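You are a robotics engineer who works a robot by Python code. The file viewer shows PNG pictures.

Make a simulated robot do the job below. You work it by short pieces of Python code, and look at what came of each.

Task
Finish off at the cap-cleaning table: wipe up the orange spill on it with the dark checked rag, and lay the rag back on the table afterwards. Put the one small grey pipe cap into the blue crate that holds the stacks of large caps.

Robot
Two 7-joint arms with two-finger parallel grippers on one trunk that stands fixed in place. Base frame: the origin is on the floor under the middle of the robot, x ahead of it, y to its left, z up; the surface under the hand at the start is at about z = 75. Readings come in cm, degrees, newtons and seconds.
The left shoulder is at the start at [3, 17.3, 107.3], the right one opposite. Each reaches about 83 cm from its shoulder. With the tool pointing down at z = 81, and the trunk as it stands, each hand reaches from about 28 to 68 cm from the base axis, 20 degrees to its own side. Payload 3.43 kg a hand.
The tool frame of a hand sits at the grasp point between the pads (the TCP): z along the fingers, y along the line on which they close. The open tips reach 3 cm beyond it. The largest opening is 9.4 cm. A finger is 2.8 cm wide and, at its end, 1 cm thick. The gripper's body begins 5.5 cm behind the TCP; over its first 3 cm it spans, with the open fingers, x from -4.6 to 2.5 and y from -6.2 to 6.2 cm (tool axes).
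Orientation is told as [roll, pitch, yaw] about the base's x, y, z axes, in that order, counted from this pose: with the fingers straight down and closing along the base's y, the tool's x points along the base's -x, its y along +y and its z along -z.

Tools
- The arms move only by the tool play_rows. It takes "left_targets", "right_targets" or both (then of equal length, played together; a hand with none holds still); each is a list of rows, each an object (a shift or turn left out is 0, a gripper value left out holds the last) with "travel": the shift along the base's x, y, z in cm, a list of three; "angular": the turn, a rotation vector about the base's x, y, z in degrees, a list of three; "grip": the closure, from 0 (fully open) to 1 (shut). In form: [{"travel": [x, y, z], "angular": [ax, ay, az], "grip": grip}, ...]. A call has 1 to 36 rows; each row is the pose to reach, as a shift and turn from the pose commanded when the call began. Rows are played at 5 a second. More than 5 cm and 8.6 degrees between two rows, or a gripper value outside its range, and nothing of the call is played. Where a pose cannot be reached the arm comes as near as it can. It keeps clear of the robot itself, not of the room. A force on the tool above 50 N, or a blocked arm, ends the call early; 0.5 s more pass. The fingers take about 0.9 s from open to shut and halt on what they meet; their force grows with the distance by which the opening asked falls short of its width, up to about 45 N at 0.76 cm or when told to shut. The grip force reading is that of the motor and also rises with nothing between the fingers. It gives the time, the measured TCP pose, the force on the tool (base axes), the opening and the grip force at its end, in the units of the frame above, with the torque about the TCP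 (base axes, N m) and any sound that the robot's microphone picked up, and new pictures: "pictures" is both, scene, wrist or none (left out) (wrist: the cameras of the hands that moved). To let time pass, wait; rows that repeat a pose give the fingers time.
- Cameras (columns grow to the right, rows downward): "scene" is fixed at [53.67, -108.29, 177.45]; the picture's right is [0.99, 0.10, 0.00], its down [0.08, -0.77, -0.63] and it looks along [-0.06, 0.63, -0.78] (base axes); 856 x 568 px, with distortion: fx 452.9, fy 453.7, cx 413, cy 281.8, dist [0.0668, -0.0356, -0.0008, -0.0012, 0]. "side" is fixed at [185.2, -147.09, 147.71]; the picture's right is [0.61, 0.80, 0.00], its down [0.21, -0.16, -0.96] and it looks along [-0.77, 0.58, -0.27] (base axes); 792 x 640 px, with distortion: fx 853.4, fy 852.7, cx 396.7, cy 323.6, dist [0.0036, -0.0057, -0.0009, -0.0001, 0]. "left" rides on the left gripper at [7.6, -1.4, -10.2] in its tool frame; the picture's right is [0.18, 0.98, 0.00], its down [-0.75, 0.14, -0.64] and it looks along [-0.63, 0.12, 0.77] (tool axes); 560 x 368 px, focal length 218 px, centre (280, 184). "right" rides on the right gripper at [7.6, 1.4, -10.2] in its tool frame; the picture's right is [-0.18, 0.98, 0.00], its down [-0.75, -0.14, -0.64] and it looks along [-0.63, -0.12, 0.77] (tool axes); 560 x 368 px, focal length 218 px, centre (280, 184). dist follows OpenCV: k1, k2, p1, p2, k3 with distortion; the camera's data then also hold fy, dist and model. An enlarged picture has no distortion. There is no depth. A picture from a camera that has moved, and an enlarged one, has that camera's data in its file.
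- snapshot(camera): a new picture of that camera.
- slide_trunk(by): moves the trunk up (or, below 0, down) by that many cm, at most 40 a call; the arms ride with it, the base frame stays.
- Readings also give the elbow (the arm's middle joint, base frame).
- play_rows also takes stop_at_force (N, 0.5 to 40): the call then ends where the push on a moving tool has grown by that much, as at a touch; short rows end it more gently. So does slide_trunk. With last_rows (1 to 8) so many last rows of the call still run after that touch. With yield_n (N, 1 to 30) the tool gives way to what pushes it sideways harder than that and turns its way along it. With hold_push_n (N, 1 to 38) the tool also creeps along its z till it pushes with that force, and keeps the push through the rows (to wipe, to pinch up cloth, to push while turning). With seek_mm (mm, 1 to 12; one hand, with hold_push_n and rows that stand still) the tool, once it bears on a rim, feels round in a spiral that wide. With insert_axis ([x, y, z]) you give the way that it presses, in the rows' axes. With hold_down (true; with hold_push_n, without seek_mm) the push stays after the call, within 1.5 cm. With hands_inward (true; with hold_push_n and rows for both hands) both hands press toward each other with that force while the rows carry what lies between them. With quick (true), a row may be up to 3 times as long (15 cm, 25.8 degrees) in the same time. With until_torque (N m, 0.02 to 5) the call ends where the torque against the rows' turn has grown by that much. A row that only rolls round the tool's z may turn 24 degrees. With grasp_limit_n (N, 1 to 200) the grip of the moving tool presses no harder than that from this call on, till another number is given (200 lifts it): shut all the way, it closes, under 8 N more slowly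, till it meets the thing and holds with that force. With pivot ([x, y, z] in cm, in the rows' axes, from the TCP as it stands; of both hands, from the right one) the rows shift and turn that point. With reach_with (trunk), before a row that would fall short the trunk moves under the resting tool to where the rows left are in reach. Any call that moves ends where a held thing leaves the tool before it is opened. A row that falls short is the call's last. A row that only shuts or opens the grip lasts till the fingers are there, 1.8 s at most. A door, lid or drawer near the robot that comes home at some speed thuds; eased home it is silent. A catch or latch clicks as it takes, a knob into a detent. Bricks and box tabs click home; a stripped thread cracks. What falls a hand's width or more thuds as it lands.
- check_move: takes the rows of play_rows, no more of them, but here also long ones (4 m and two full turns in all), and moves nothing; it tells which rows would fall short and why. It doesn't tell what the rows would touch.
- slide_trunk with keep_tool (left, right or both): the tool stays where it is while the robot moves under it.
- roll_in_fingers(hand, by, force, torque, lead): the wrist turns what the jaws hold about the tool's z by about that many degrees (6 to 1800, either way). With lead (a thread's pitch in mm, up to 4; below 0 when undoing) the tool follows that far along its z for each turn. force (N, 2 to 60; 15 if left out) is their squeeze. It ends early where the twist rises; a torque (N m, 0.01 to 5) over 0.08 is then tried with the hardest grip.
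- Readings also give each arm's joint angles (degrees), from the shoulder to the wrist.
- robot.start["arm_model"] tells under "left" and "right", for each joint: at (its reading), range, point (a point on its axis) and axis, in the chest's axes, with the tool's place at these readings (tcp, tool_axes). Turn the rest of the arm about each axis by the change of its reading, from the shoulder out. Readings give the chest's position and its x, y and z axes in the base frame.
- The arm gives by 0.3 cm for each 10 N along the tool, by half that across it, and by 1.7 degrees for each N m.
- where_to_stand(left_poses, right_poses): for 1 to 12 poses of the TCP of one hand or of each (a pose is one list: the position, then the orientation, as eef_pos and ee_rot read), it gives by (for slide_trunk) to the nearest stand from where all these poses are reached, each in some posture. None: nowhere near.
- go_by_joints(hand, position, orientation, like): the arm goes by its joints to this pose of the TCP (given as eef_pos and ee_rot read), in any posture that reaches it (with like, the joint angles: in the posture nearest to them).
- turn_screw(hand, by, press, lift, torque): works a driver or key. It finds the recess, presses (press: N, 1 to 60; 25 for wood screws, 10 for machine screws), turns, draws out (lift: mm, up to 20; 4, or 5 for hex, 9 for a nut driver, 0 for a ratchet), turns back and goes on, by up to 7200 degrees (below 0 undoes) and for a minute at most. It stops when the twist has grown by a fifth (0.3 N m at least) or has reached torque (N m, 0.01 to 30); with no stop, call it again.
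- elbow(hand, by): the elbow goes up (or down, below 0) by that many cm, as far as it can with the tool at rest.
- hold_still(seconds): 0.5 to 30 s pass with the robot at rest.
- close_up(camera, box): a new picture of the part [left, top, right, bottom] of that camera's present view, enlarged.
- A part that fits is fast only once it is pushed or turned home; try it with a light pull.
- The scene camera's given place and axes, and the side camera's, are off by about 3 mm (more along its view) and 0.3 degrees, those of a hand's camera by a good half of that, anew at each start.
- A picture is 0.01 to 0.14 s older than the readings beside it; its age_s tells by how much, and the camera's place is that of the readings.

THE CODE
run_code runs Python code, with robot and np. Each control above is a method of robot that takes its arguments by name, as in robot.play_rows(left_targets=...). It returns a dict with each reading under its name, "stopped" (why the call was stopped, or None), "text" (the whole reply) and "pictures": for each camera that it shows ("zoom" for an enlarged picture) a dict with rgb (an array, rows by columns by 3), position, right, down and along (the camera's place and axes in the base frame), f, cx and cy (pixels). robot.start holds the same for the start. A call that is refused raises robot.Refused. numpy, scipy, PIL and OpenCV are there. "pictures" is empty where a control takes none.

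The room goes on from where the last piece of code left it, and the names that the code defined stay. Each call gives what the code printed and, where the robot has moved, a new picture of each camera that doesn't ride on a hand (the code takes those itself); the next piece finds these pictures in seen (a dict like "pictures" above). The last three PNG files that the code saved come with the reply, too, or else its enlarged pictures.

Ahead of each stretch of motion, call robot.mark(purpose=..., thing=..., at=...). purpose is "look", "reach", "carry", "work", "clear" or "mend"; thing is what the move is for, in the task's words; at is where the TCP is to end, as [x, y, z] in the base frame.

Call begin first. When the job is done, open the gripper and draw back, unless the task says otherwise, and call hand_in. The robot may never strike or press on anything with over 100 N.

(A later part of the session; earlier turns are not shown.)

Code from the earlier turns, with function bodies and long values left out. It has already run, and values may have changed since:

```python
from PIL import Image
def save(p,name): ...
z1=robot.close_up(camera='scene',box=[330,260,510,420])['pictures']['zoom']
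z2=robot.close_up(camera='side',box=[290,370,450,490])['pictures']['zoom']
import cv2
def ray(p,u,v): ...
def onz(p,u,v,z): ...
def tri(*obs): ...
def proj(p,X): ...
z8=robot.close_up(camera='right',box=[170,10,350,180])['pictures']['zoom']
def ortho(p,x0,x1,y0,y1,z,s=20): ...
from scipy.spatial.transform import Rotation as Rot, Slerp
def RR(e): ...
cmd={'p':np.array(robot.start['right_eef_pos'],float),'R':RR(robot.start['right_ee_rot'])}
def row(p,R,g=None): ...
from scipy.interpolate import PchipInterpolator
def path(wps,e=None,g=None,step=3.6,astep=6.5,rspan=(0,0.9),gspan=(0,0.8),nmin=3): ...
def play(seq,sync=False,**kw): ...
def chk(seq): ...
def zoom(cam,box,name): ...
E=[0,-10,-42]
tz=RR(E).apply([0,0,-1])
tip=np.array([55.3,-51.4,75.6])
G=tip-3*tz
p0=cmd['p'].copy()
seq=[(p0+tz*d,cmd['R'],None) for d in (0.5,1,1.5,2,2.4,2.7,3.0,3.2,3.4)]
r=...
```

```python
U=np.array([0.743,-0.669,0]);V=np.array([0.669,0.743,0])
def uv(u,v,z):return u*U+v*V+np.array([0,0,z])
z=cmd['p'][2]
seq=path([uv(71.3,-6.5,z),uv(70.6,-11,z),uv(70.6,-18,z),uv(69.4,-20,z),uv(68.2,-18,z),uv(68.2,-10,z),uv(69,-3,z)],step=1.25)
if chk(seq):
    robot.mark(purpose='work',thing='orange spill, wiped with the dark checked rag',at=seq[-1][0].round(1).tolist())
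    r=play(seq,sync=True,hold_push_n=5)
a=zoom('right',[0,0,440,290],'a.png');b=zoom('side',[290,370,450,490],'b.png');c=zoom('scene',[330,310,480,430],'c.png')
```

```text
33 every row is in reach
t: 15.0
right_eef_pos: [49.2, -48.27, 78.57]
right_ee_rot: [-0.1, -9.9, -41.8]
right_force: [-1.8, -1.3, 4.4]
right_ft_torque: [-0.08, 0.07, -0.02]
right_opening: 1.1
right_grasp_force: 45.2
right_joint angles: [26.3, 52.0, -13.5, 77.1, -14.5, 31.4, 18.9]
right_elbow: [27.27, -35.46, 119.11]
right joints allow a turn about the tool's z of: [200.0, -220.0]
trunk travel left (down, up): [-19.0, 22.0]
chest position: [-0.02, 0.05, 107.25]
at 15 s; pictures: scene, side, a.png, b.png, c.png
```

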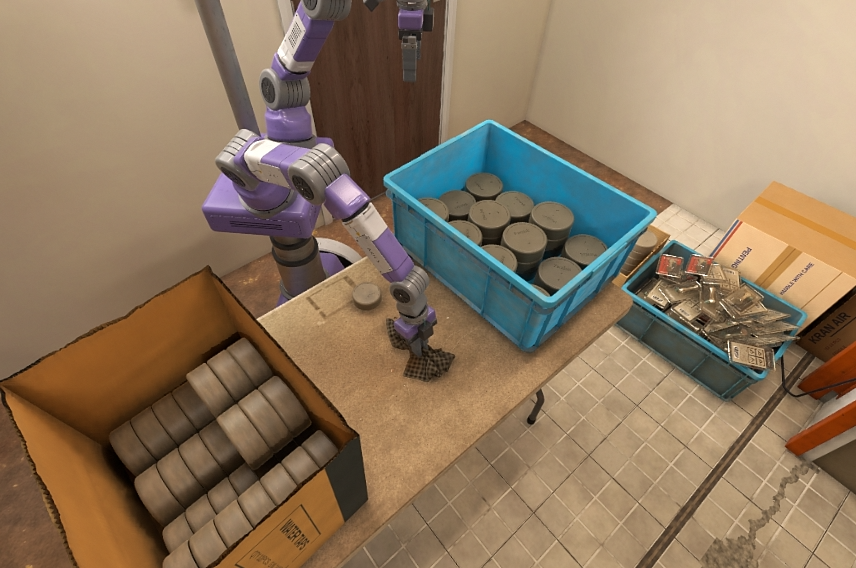

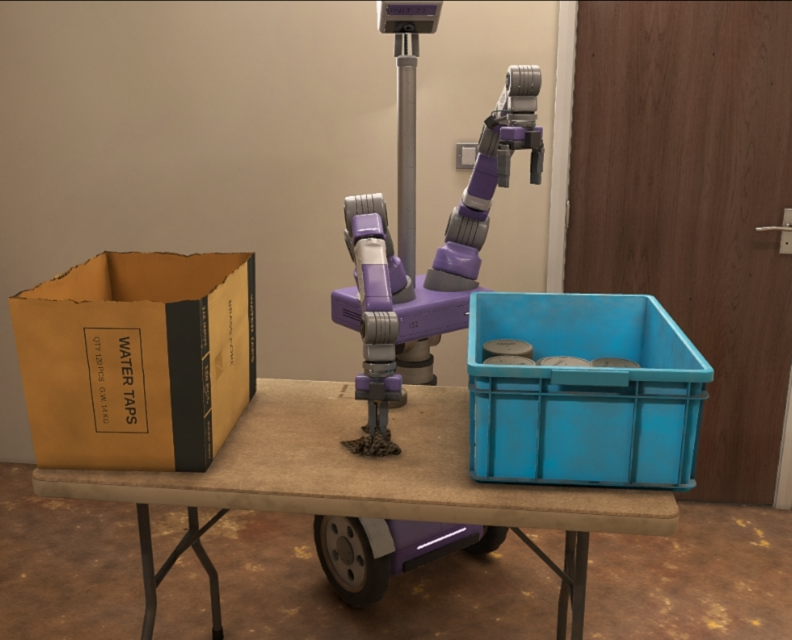

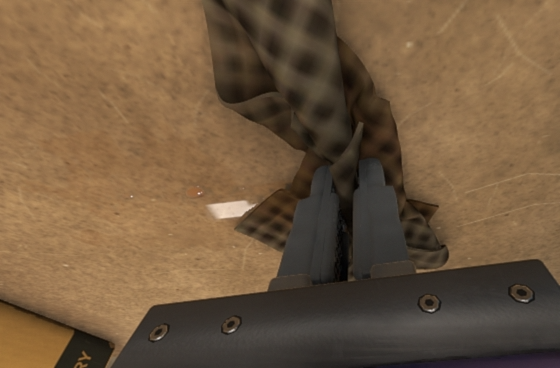

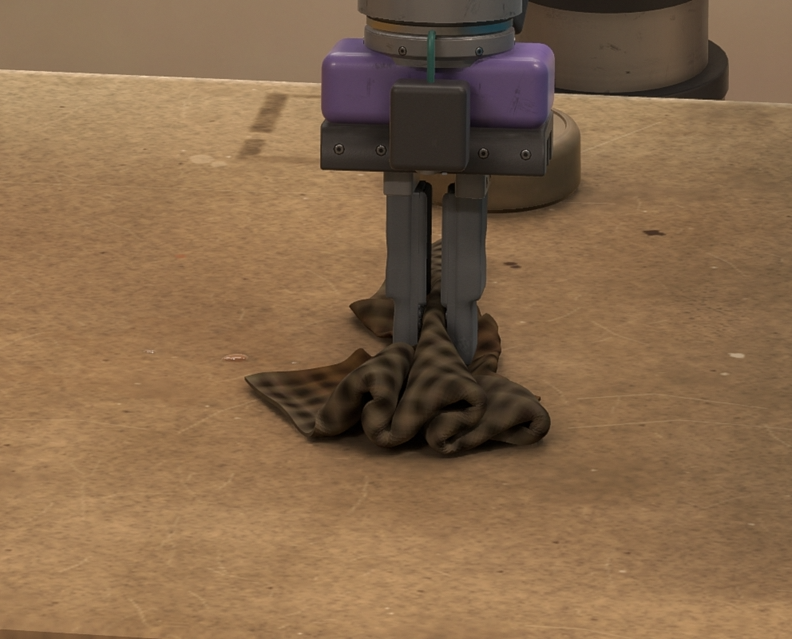

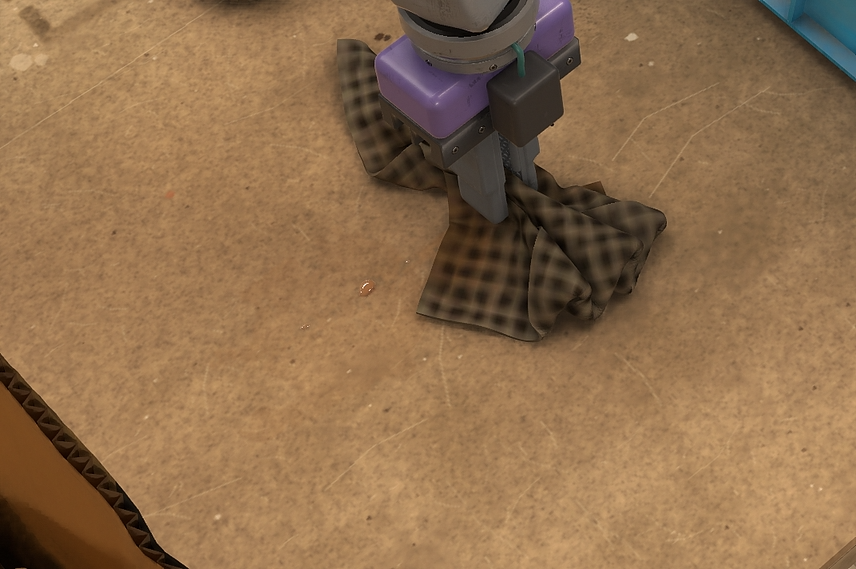

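```python
def orthoraw(p,x0,x1,y0,y1,z,s=20):
    xs=np.arange(x0,x1,1/s);ys=np.arange(y1,y0,-1/s)
    X,Y=np.meshgrid(xs,ys);P=np.stack([X,Y,np.full_like(X,z)],-1)-p['position']
    c=np.stack([P@p['right'],P@p['down'],P@p['along']],-1)
    u=p['cx']+p['f']*c[...,0]/c[...,2];v=p['cy']+p['f']*c[...,1]/c[...,2]
    return cv2.remap(np.ascontiguousarray(p['rgb']),u.astype('f4'),v.astype('f4'),cv2.INTER_CUBIC)
def diffpic(name):
    n=robot.close_up(camera='scene',box=[330,260,510,420])['pictures']['zoom']
    A=cv2.GaussianBlur(z1['rgb'].astype('f4'),(0,0),2)+1;B=cv2.GaussianBlur(n['rgb'].astype('f4'),(0,0),2)+1
    q=np.log(B/A);q-=np.median(q[480:560,200:600].reshape(-1,3),axis=0)
    m=dict(n);m['rgb']=np.clip(128+q*900,0,255).astype('uint8')
    Image.fromarray(ortho(m,28,68,-68,-36,75.2)).save(name);return n
n1=diffpic('d.png')
for u,v in [(368,288),(305,326),(407,260)]:
    X=onz(c,u,v,75.2);print(X.round(1),X@U,X@V)
for u,v in [(207,210),(250,207)]:
    X=onz(a,u,v,75.2);print('glint',X.round(1),X@U,X@V)
a2=zoom('right',[60,100,240,220],'a.png');c2=zoom('scene',[335,335,425,400],'c.png')
```

```text
[ 43.1 -54.7  75.2] 68.60988117704369 -11.791455455049121
[ 40.1 -57.2  75.2] 68.07670180079536 -15.639993292848137
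[ 45.  -52.8  75.2] 68.74668748055436 -9.185822350736935
glint [ 43.7 -55.9  75.2] 69.86434464934474 -12.315663826108706
glint [ 45.7 -54.1  75.2] 70.16006860728292 -9.66911418817045
at 15 s; pictures: d.png, a.png, c.png
```

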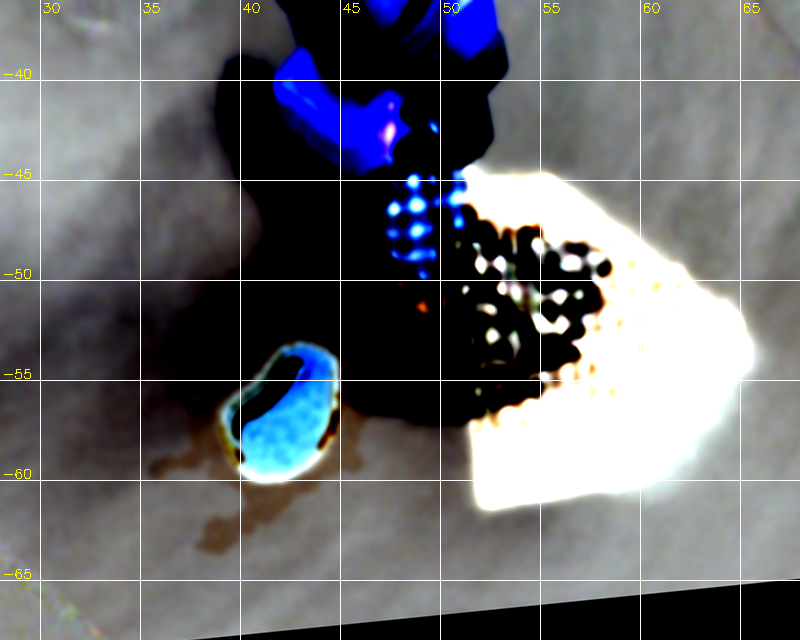

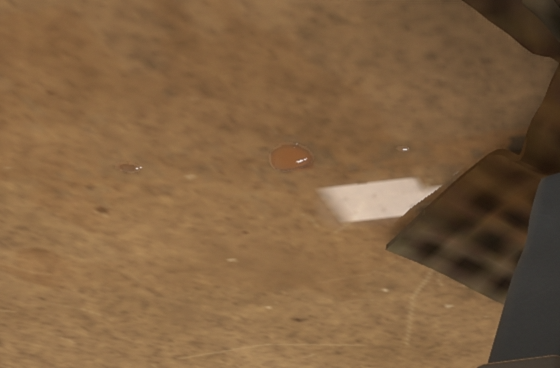

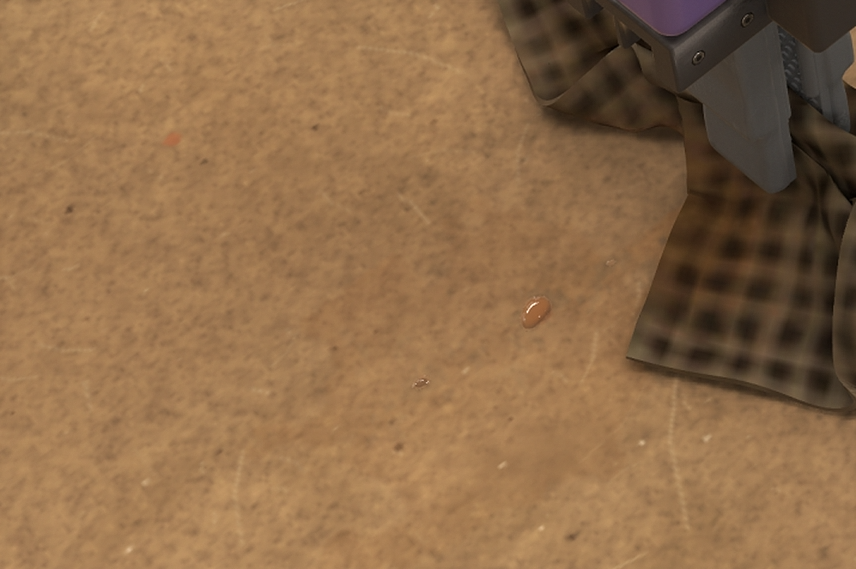

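```python
def chroma(n,name):
    A=cv2.GaussianBlur(z1['rgb'].astype('f4'),(0,0),2)+1;B=cv2.GaussianBlur(n['rgb'].astype('f4'),(0,0),2)+1
    q=np.log(B/A);q-=np.median(q[500:560,300:600].reshape(-1,3),axis=0)
    k=q[...,0]-q[...,2]
    m=dict(n);m['rgb']=cv2.applyColorMap(np.clip(60+k*1200,0,255).astype('uint8'),cv2.COLORMAP_VIRIDIS)[...,::-1]
    Image.fromarray(ortho(m,28,68,-68,-36,75.2)).save(name);return k
k=chroma(n1,'d.png')
for X in [(35.5,-59.5),(38,-63.5),(46,-59),(38,-55)]:
    X=np.r_[X,0];print(X,X@U,X@V)
```

```text
[ 35.5 -59.5   0. ] 66.182 -20.459
[ 38.  -63.5   0. ] 70.7155 -21.758499999999998
[ 46 -59   0] 73.649 -13.062999999999999
[ 38 -55   0] 65.029 -15.443
at 15 s; pictures: d.png
```

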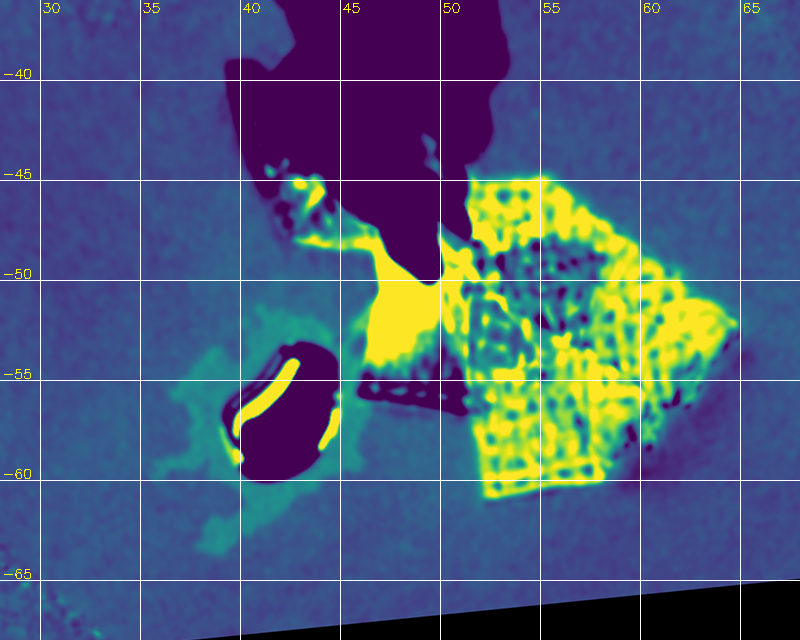

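```python
z=cmd['p'][2]
seq=path([uv(69.3,-9,z),uv(69.2,-15,z),uv(67.5,-19,z),uv(63,-19.5,z),uv(56,-17,z)],step=1.0)
if chk(seq):
    robot.mark(purpose='work',thing='orange spill, wiped with the dark checked rag',at=seq[-1][0].round(1).tolist())
    r=play(seq,sync=True,hold_push_n=6)
n2=robot.close_up(camera='scene',box=[330,260,510,420])['pictures']['zoom'];save(n2,'c.png');k=chroma(n2,'d.png')
b=zoom('side',[290,370,450,490],'b.png')
```

```text
31 every row is in reach
t: 21.8
right_eef_pos: [30.64, -50.38, 78.64]
right_ee_rot: [-0.4, -10.4, -41.8]
right_force: [1.0, -4.5, 11.7]
right_ft_torque: [-0.18, 0.04, 0.06]
right_opening: 1.1
right_grasp_force: 45.0
right_joint angles: [39.4, 34.2, -15.7, 112.7, -14.7, 8.2, 4.2]
right_elbow: [18.5, -38.95, 125.81]
right joints allow a turn about the tool's z of: [250.0, -230.0]
trunk travel left (down, up): [-19.0, 22.0]
chest position: [-0.02, 0.06, 107.25]
at 22 s; pictures: scene, side, c.png, d.png, b.png
```

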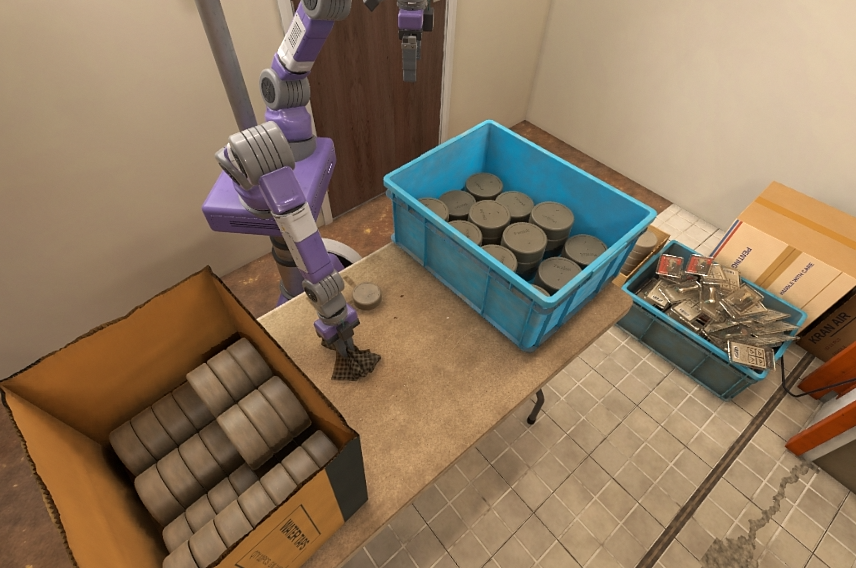

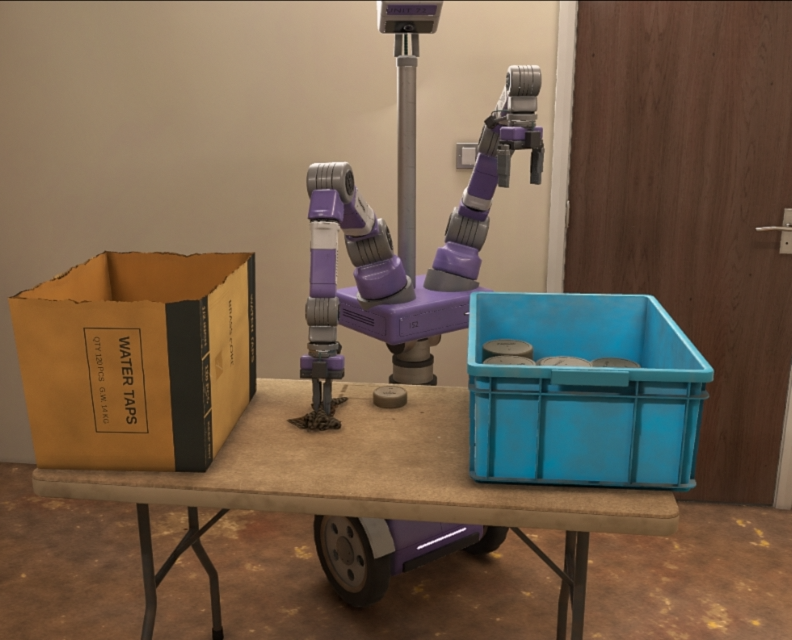

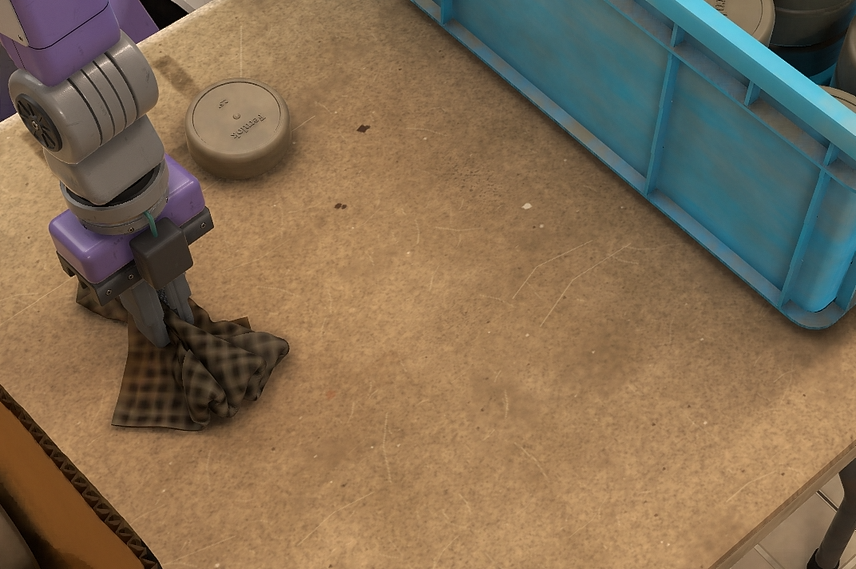

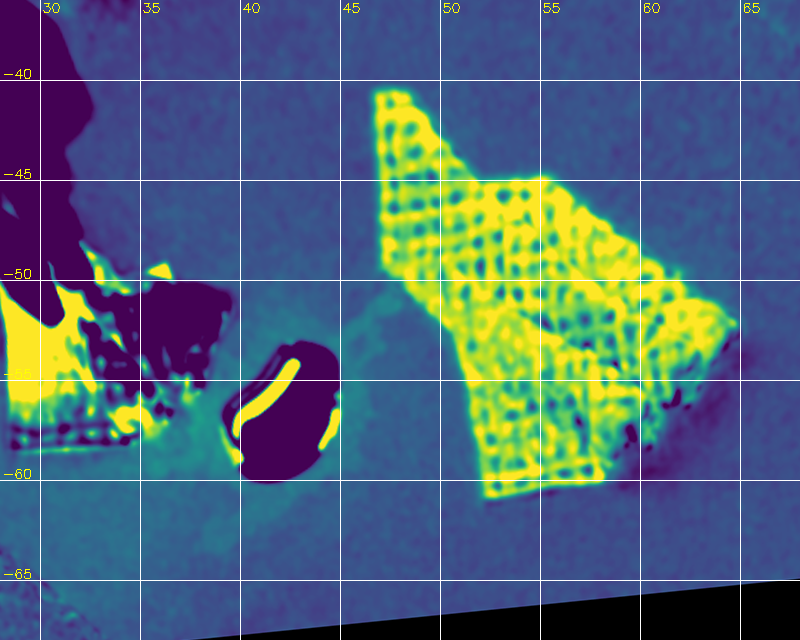

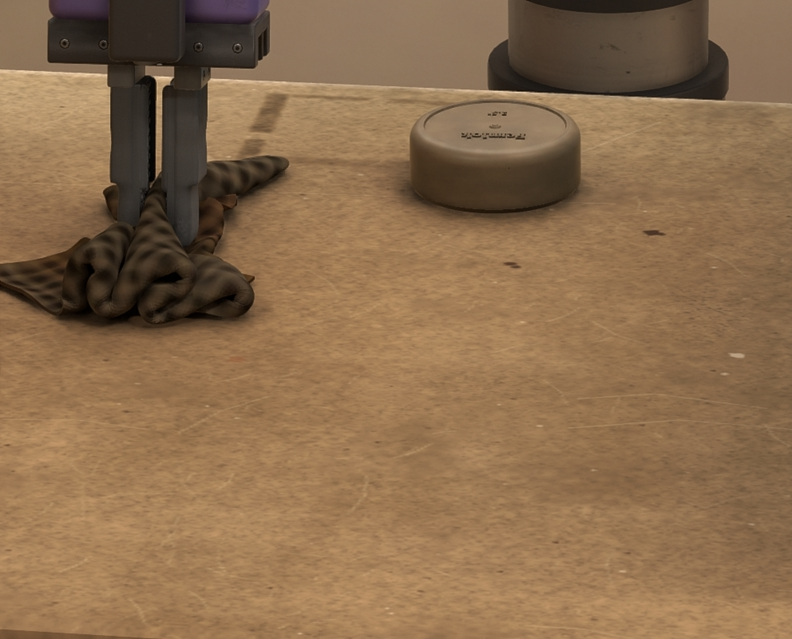

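```python
z=cmd['p'][2]
seq=path([uv(62,-19.5,z),uv(66,-18,z),uv(67.3,-12.5,z),uv(70,-6.5,z),uv(75,-1.3,z)],step=1.0)
if chk(seq):
    robot.mark(purpose='work',thing='orange spill, wiped with the dark checked rag',at=seq[-1][0].round(1).tolist())
    r=play(seq,sync=True,hold_push_n=6)
n3=robot.close_up(camera='scene',box=[330,260,510,420])['pictures']['zoom'];save(n3,'c.png');k=chroma(n3,'d.png')
a=zoom('right',[0,0,440,290],'a.png')
```

```text
33 every row is in reach
t: 28.7
right_eef_pos: [54.61, -50.87, 78.52]
right_ee_rot: [-0.1, -9.9, -41.9]
right_force: [-2.5, -0.2, 3.5]
right_ft_torque: [-0.03, 0.1, -0.03]
right_opening: 1.09
right_grasp_force: 44.8
right_joint angles: [28.2, 62.7, -12.2, 52.6, -10.6, 44.8, 14.9]
right_elbow: [29.15, -35.53, 113.21]
right joints allow a turn about the tool's z of: [180.0, -210.0]
trunk travel left (down, up): [-19.0, 22.0]
chest position: [-0.02, 0.05, 107.25]
at 29 s; pictures: scene, side, c.png, d.png, a.png
```

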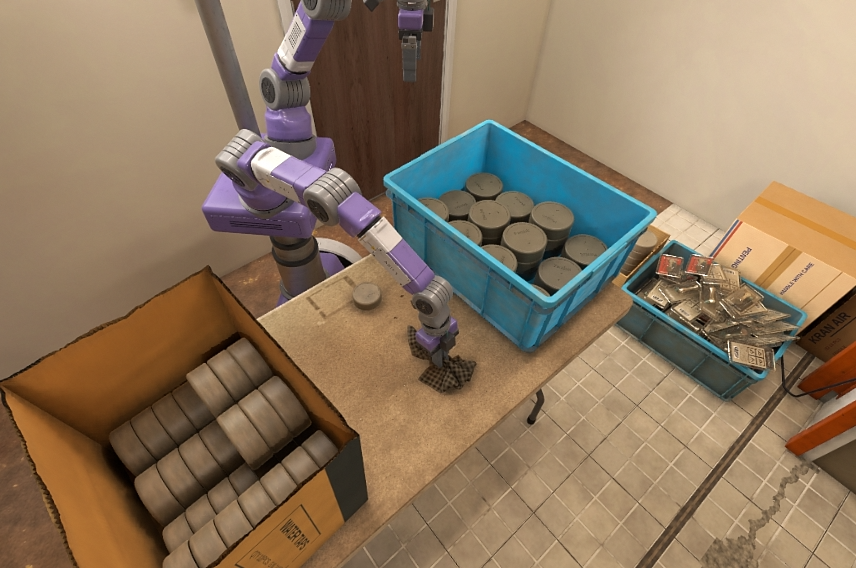

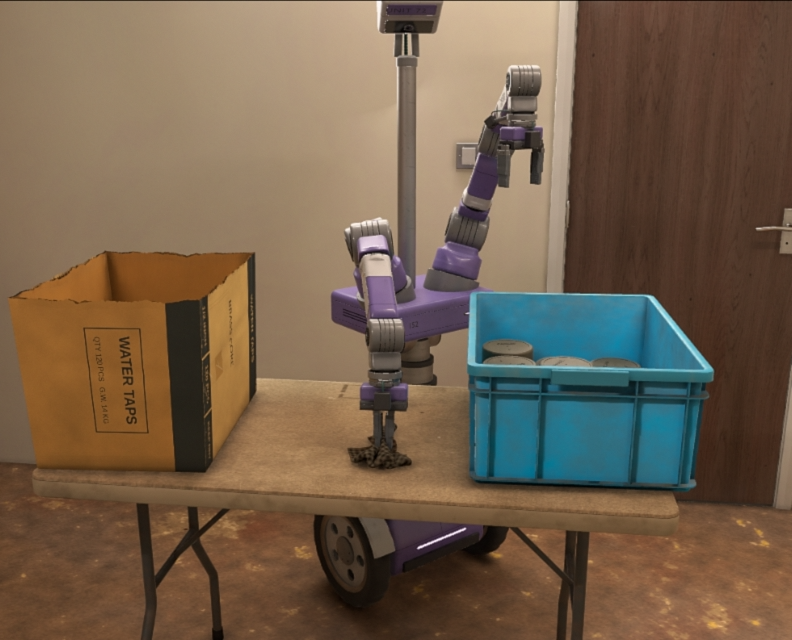

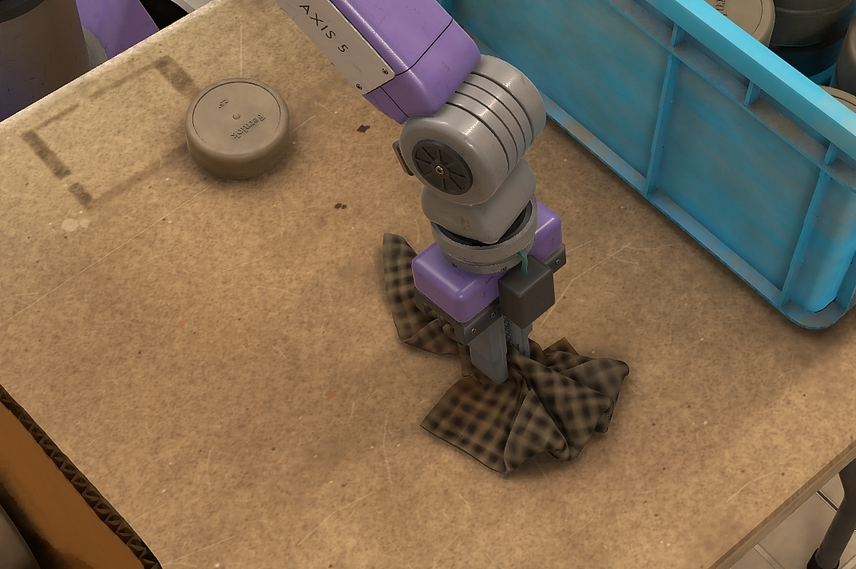

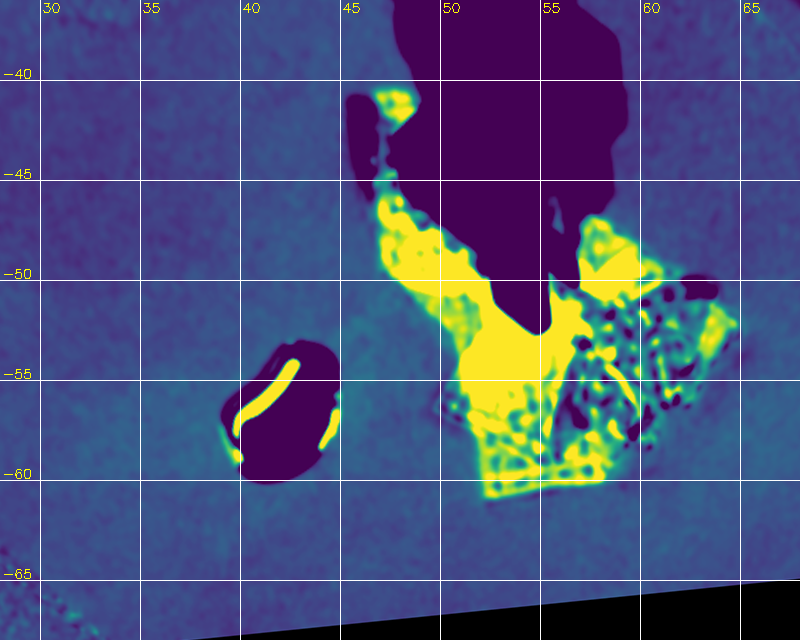

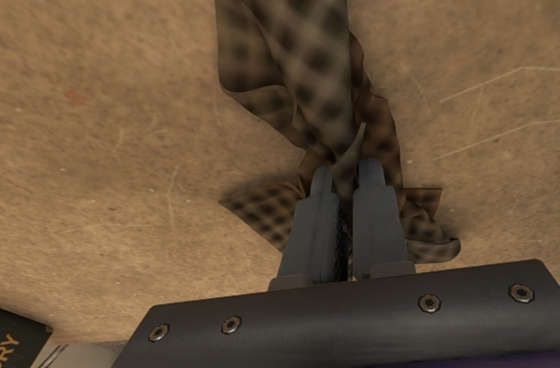

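```python
print(onz(n3,331,395,75.2),onz(a,75,98,75.2))
c3=zoom('scene',[335,335,425,400],'c.png')
a3=zoom('right',[10,40,130,120],'a.png')
A=cv2.resize(c2['rgb'][250:370,460:620],None,fx=4,fy=4,interpolation=cv2.INTER_CUBIC);B=cv2.resize(c3['rgb'][250:370,460:620],None,fx=4,fy=4,interpolation=cv2.INTER_CUBIC)
Image.fromarray(np.hstack([A,B])).save('d.png')
```

```text
[ 43.21026155 -54.76238097  75.2       ] [ 42.64058761 -54.73718635  75.2       ]
at 29 s; pictures: c.png, a.png, d.png
```

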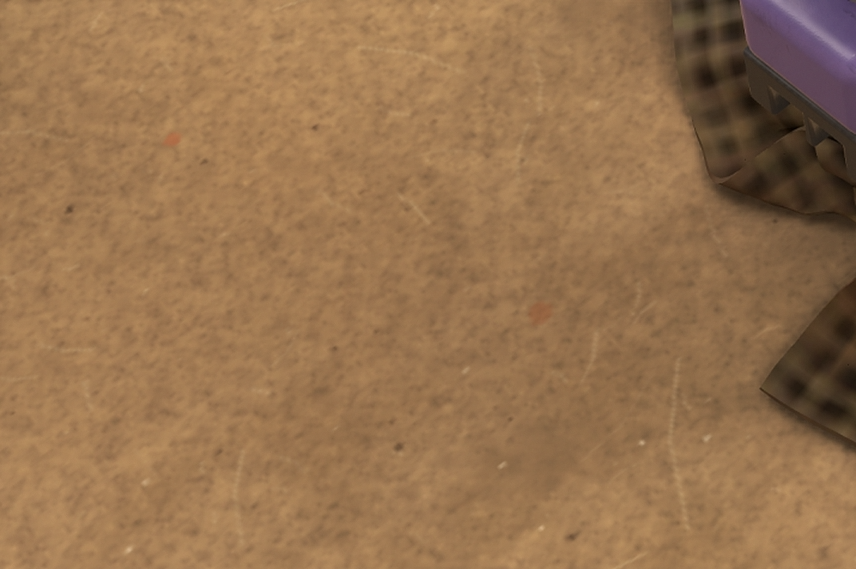

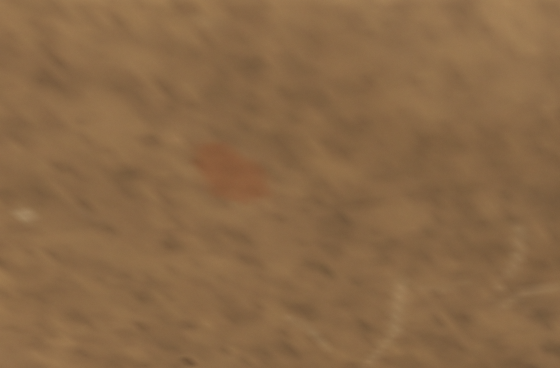

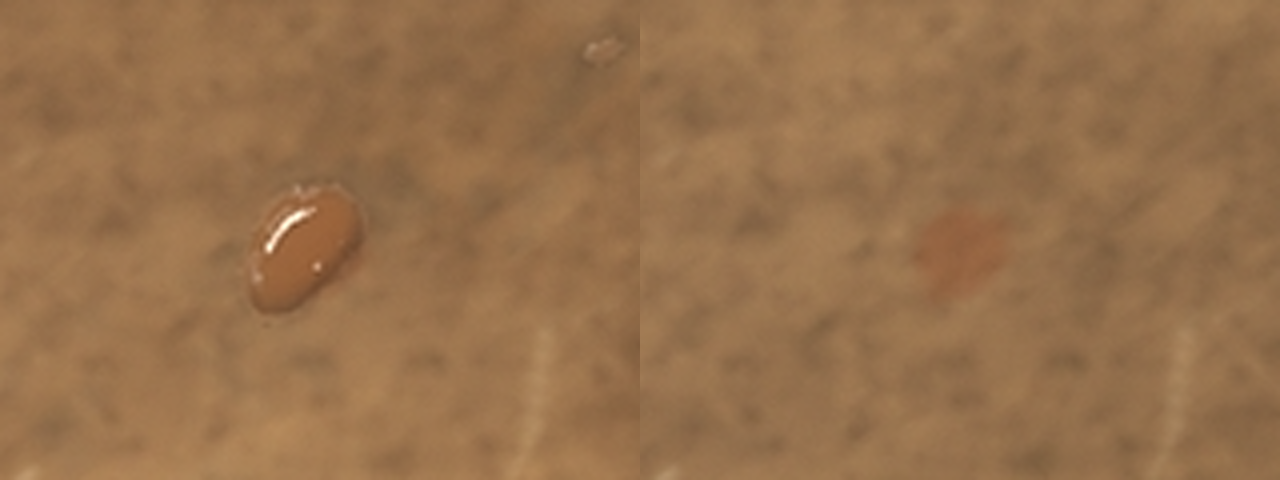

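```python
p0=cmd['p'].copy();R0=cmd['R']
seq=[(p0+[0,0,.3],R0,0.85),(p0+[0,0,.3],R0,0.55)]+[(p0-tz*d,R0,g) for d,g in ((1,.5),(2.5,.45),(4.5,.4),(6.5,.35))]
robot.mark(purpose='clear',thing='dark checked rag',at=seq[-1][0].round(1).tolist())
r=play(seq)
EC=[0,-11,-28];tc=RR(EC).apply([0,0,-1])
CAP=np.array([33.0,-33.33,76.7]);GC=CAP-2.1*tc
seq=path([[43,-42,88.5],GC-7.5*tc+[1.2,-.9,0],GC-4.5*tc],EC,g=0,step=3)
if chk(seq):
    robot.mark(purpose='reach',thing='small grey pipe cap',at=GC.round(1).tolist())
    r=play(seq,pictures='wrist');w=r['pictures']['right']
a=zoom('right',[120,30,440,240],'a.png');b=zoom('side',[330,340,450,480],'b.png');c=zoom('scene',[330,260,510,420],'c.png')
```

```text
t: 31.1
right_eef_pos: [53.74, -50.05, 84.9]
right_ee_rot: [-0.1, -10.1, -41.9]
right_force: [-0.1, -0.4, 0.1]
right_ft_torque: [0.02, 0.0, 0.01]
right_opening: 6.09
right_grasp_force: 0.1
right_joint angles: [24.8, 52.8, -13.3, 61.4, -11.2, 46.2, 15.9]
right_elbow: [27.97, -34.77, 118.51]
right joints allow a turn about the tool's z of: [180.0, -210.0]
trunk travel left (down, up): [-19.0, 22.0]
chest position: [0.02, 0.02, 107.25]
13 every row is in reach
t: 34.1
right_eef_pos: [31.7, -32.83, 83.21]
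right_ee_rot: [0.1, -11.1, -28.3]
right_force: [0.4, 0.0, 0.1]
right_ft_torque: [0.0, -0.03, 0.02]
right_opening: 9.41
right_grasp_force: 0.0
right_joint angles: [-6.7, 30.2, -40.5, 137.8, -32.4, -3.1, 33.0]
right_elbow: [21.83, -26.8, 132.02]
right joints allow a turn about the tool's z of: [250.0, -270.0]
trunk travel left (down, up): [-19.0, 22.0]
chest position: [0.0, 0.02, 107.25]
at 34 s; pictures: scene, side, a.png, b.png, c.png
```

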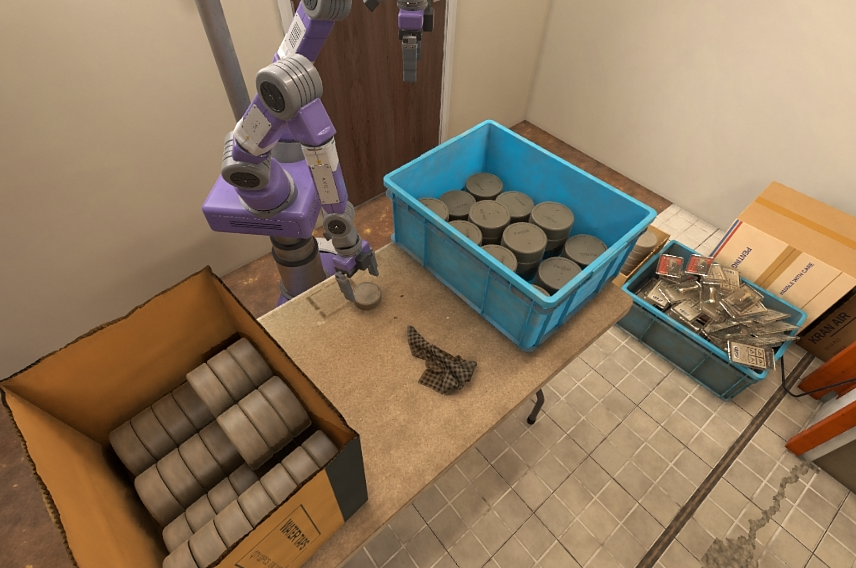

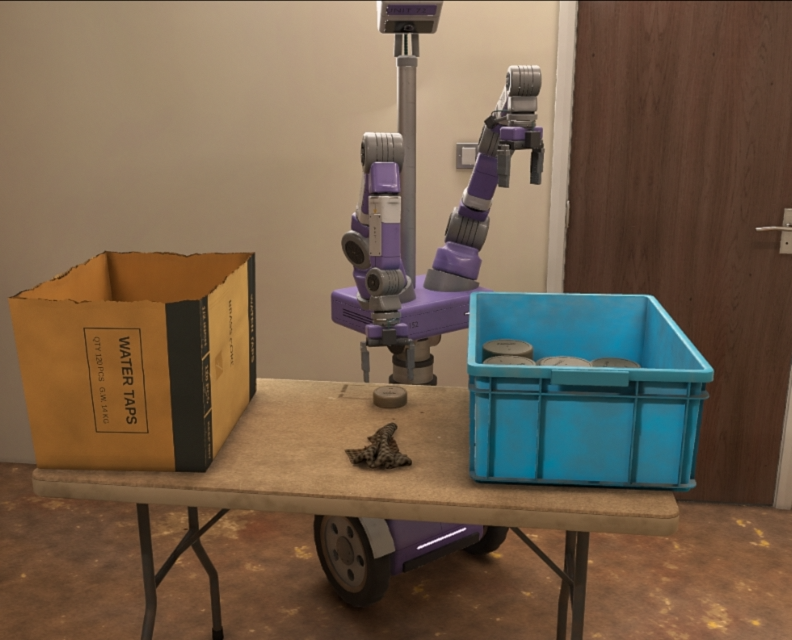

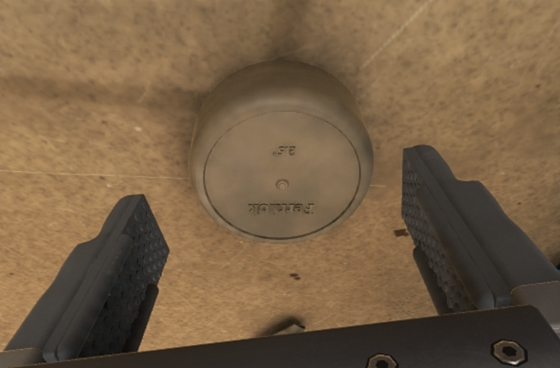

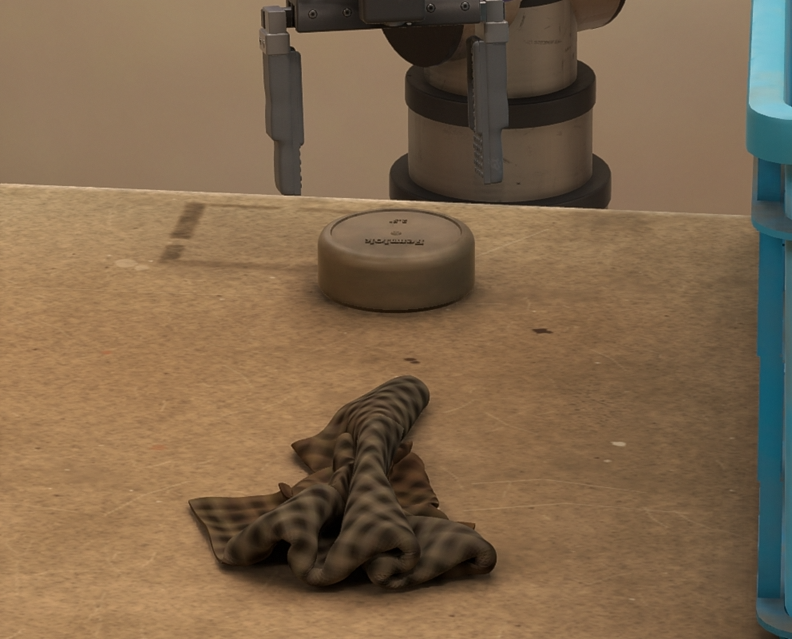

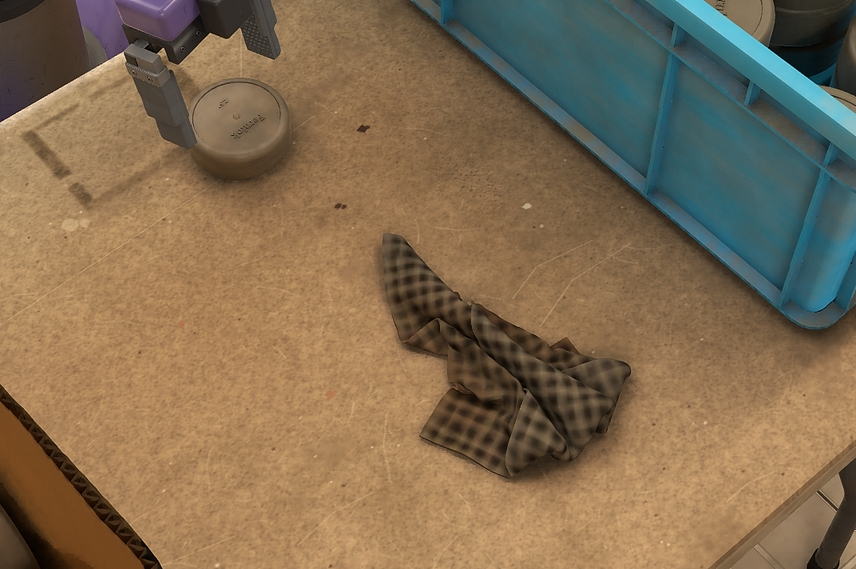

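```python
print(onz(a,283,185,78.1),tri((a,283,185),(z1,236,117),(z2,495,126)),tri((a,283,185),(z8,362,76)),GC,cmd['p'])
print(tri((a,295,277),(z1,340,206)),onz(a,295,277,75.2))
# kinematic model for clearance estimates
AM=robot.start['arm_model']['right']
def fk(q,M=AM):
    T=np.eye(4);pts=[]
    for i in range(7):
        pts.append((T@np.r_[M['point'][i],1])[:3])
        ax=np.array(M['axis'][i]);ax/=np.linalg.norm(ax);Rm=Rot.from_rotvec(ax*np.radians(q[i]-M['at'][i])).as_matrix()
        Ti=np.eye(4);Ti[:3,:3]=Rm;Ti[:3,3]=np.array(M['point'][i])-Rm@M['point'][i];T=T@Ti
    return (T@np.r_[M['tcp'],1])[:3]+[0,0,107.25],T[:3,:3],np.array(pts)+[0,0,107.25]
def ik(q,p,R):
    q=np.array(q,float)
    for _ in range(60):
        x,Rm,_p=fk(q);e=np.r_[p-x,20*(R*Rot.from_matrix(Rm).inv()).as_rotvec()]
        if np.linalg.norm(e)<.02:break
        J=np.zeros((6,7))
        for i in range(7):
            d=q.copy();d[i]+=.01;x2,R2,_p=fk(d);J[:,i]=np.r_[x2-x,20*Rot.from_matrix(R2@Rm.T).as_rotvec()]/.01
        e*=min(1,1/np.linalg.norm(e))
        q+=J.T@np.linalg.solve(J@J.T+1e-4*np.eye(6),e)
    return q
q=np.array(r['right_joint angles']);print(fk(q)[0])
keep=dict(cmd);cmd['p']=GC.copy()
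EP=[0,-11,0];tp=RR(EP).apply([0,0,-1]);PC=np.array([65.4,-9.4,88.2+1.5])-2.1*tp
seq=path([GC+[0.5,-.3,8],[38,-31.5,99],[48,-24,106],[59,-14.5,103],PC+[-.6,-.5,6],PC+[0,0,2.5]],EP)
cmd.update(keep)
chk([(GC,cmd['R'],None)]+seq)
q=ik(q,GC,cmd['R'])
for p,R_,g in seq:
    q=ik(q,p,R_);pts=fk(q)[2]
    line=np.vstack([np.linspace(pts[3],pts[4],10),np.linspace(pts[4],pts[5],20)])
    lf=np.linspace([43,-8,124.8],[43,-8,137],13)
    print(p.round(1),pts[3].round(1),q.round(0),np.linalg.norm(line[:,None]-lf[None],axis=2).min().round(1),'wall',((p[:2]-[35.9,-10.6])@[.68,.734]).round(1))
```

```text
[ 32.87513612 -33.21650834  78.1       ] (array([ 33.01, -33.26,  78.03]), [0.07, 0.1, 0.05]) (array([ 32.88, -33.32,  77.99]), [0.09, 0.09]) [ 32.64620388 -33.14188327  78.76141709] [ 31.88806934 -32.73877598  83.17873941]
(array([ 41.76, -38.85,  75.17]), [0.12, 0.12]) [ 41.59941419 -38.87246887  75.2       ]
[ 31.88547163 -32.70093933  83.10111256]
21 every row is in reach
[ 32.7 -33.2  79.9] [ 24.8 -26.8 129.3] [ -2.  37. -38. 135. -33.  -7.  33.] 26.0 wall -18.8
[ 32.8 -33.4  82.3] [ 22.4 -27.3 131.3] [ -3.  32. -37. 135. -34.  -3.  32.] 27.4 wall -18.9
[ 33.1 -33.4  85.8] [ 18.6 -28.1 133.6] [ -4.  23. -36. 135. -36.   6.  31.] 29.1 wall -18.7
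[ 33.6 -33.3  89.3] [ 15.  -28.7 135.2] [ -4.  16. -33. 134. -35.  14.  28.] 29.6 wall -18.3
[ 34.7 -33.   92.7] [ 12.3 -28.9 136.1] [ -5.  11. -29. 132. -33.  22.  25.] 28.7 wall -17.3
[ 36.1 -32.4  95.9] [ 10.7 -28.8 136.6] [ -7.   8. -27. 128. -30.  30.  23.] 26.9 wall -15.9
[ 37.9 -31.6  98.8] [ 10.1 -28.6 136.8] [ -8.   7. -25. 123. -28.  37.  21.] 24.8 wall -14.1
[ 40.  -30.3 101.3] [ 10.5 -28.2 136.9] [-10.   7. -23. 118. -26.  42.  20.] 22.5 wall -11.7
[ 42.3 -28.6 103.4] [ 11.6 -27.5 136.8] [-12.   9. -21. 113. -24.  47.  19.] 20.2 wall -8.9
[ 44.7 -26.7 105.1] [ 13.2 -26.7 136.6] [-14.  12. -19. 107. -22.  51.  19.] 17.9 wall -5.8
[ 47.4 -24.5 106. ] [ 15.3 -25.6 136.1] [-15.  17. -17. 100. -21.  53.  18.] 15.8 wall -2.4
[ 50.1 -22.3 105.8] [ 17.9 -24.3 135.2] [-15.  22. -16.  95. -19.  55.  18.] 14.0 wall 1.1
[ 52.8 -20.  105.3] [ 20.4 -22.9 134.1] [-16.  27. -15.  89. -18.  56.  18.] 12.2 wall 4.6
[ 55.3 -17.7 104.5] [ 22.9 -21.5 132.6] [-16.  33. -13.  82. -17.  57.  17.] 10.6 wall 8.0
[ 57.9 -15.5 103.5] [ 25.3 -20.  130.7] [-16.  39. -12.  75. -16.  59.  16.] 9.2 wall 11.4
[ 60.4 -13.3 102.2] [ 27.6 -18.5 128.4] [-16.  45. -11.  67. -16.  61.  15.] 7.9 wall 14.7
[ 62.7 -11.3 100.4] [ 29.8 -17.  125.6] [-15.  52. -10.  58. -15.  63.  14.] 6.7 wall 17.7
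[64.4 -9.9 97.7] [ 31.5 -15.8 122.6] [-14.  58. -10.  52. -15.  63.  14.] 6.1 wall 19.9
[64.9 -9.5 95.4] [ 32.2 -15.4 121.3] [-14.  61. -10.  51. -15.  62.  14.] 6.6 wall 20.5
[65.  -9.4 94.3] [ 32.4 -15.3 120.8] [-14.  62. -10.  51. -15.  60.  14.] 6.9 wall 20.7
at 34 s; pictures: scene, side
```

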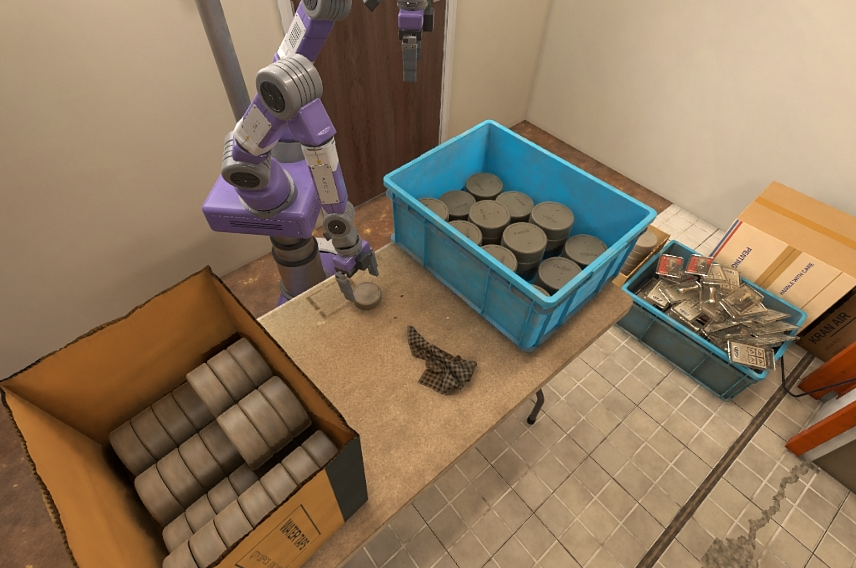

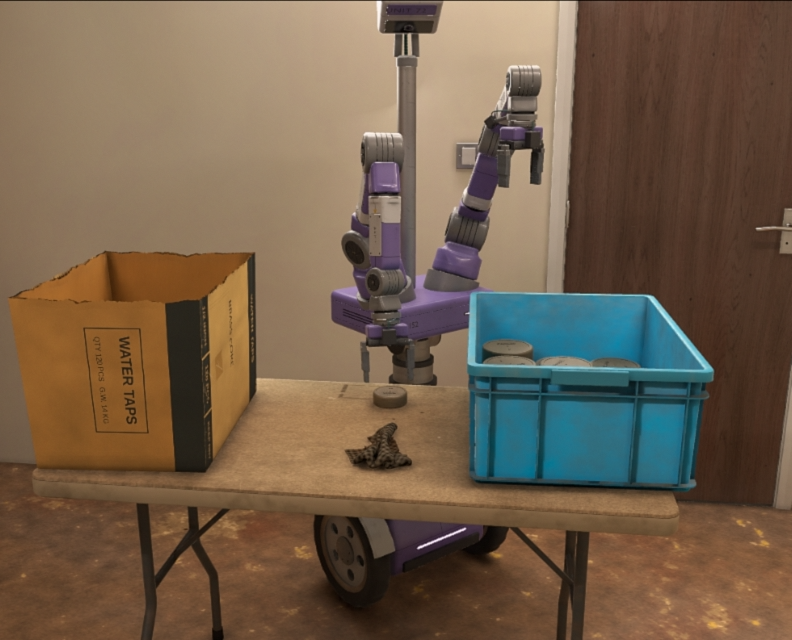

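```python
CAP=np.array([32.97,-33.25,76.65]);GC=CAP-2.1*tc
seq=path([GC],step=1.0)
r=play(seq,stop_at_force=5)
if not r['stopped']:
    r=play([(GC,cmd['R'],1.0)],grasp_limit_n=25)
a=zoom('right',[120,30,440,240],'a.png');b=zoom('side',[330,350,450,440],'b.png')
```

```text
t: 36.4
right_eef_pos: [32.52, -33.1, 78.59]
right_ee_rot: [0.1, -11.1, -28.3]
right_force: [0.2, 0.4, -1.1]
right_ft_torque: [0.0, -0.01, 0.02]
right_opening: 9.41
right_grasp_force: 0.1
right_joint angles: [-1.4, 40.3, -37.5, 134.1, -31.0, -10.2, 33.4]
right_elbow: [26.17, -26.97, 128.14]
right joints allow a turn about the tool's z of: [250.0, -280.0]
trunk travel left (down, up): [-19.0, 22.0]
chest position: [0.01, 0.03, 107.25]
t: 37.5
right_eef_pos: [32.52, -33.11, 78.59]
right_ee_rot: [0.1, -11.1, -28.3]
right_force: [0.1, 0.0, -0.8]
right_mean force: [-0.05, -0.04, -0.05]
right_ft_torque: [0.02, 0.02, 0.02]
right_opening: 7.99
right_grasp_force: 21.6
right_joint angles: [-1.5, 40.3, -37.6, 134.1, -30.9, -10.2, 33.4]
right_elbow: [26.01, -26.61, 127.94]
right joints allow a turn about the tool's z of: [250.0, -280.0]
trunk travel left (down, up): [-19.0, 22.0]
chest position: [0.01, 0.02, 107.25]
at 38 s; pictures: scene, side, a.png, b.png
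```

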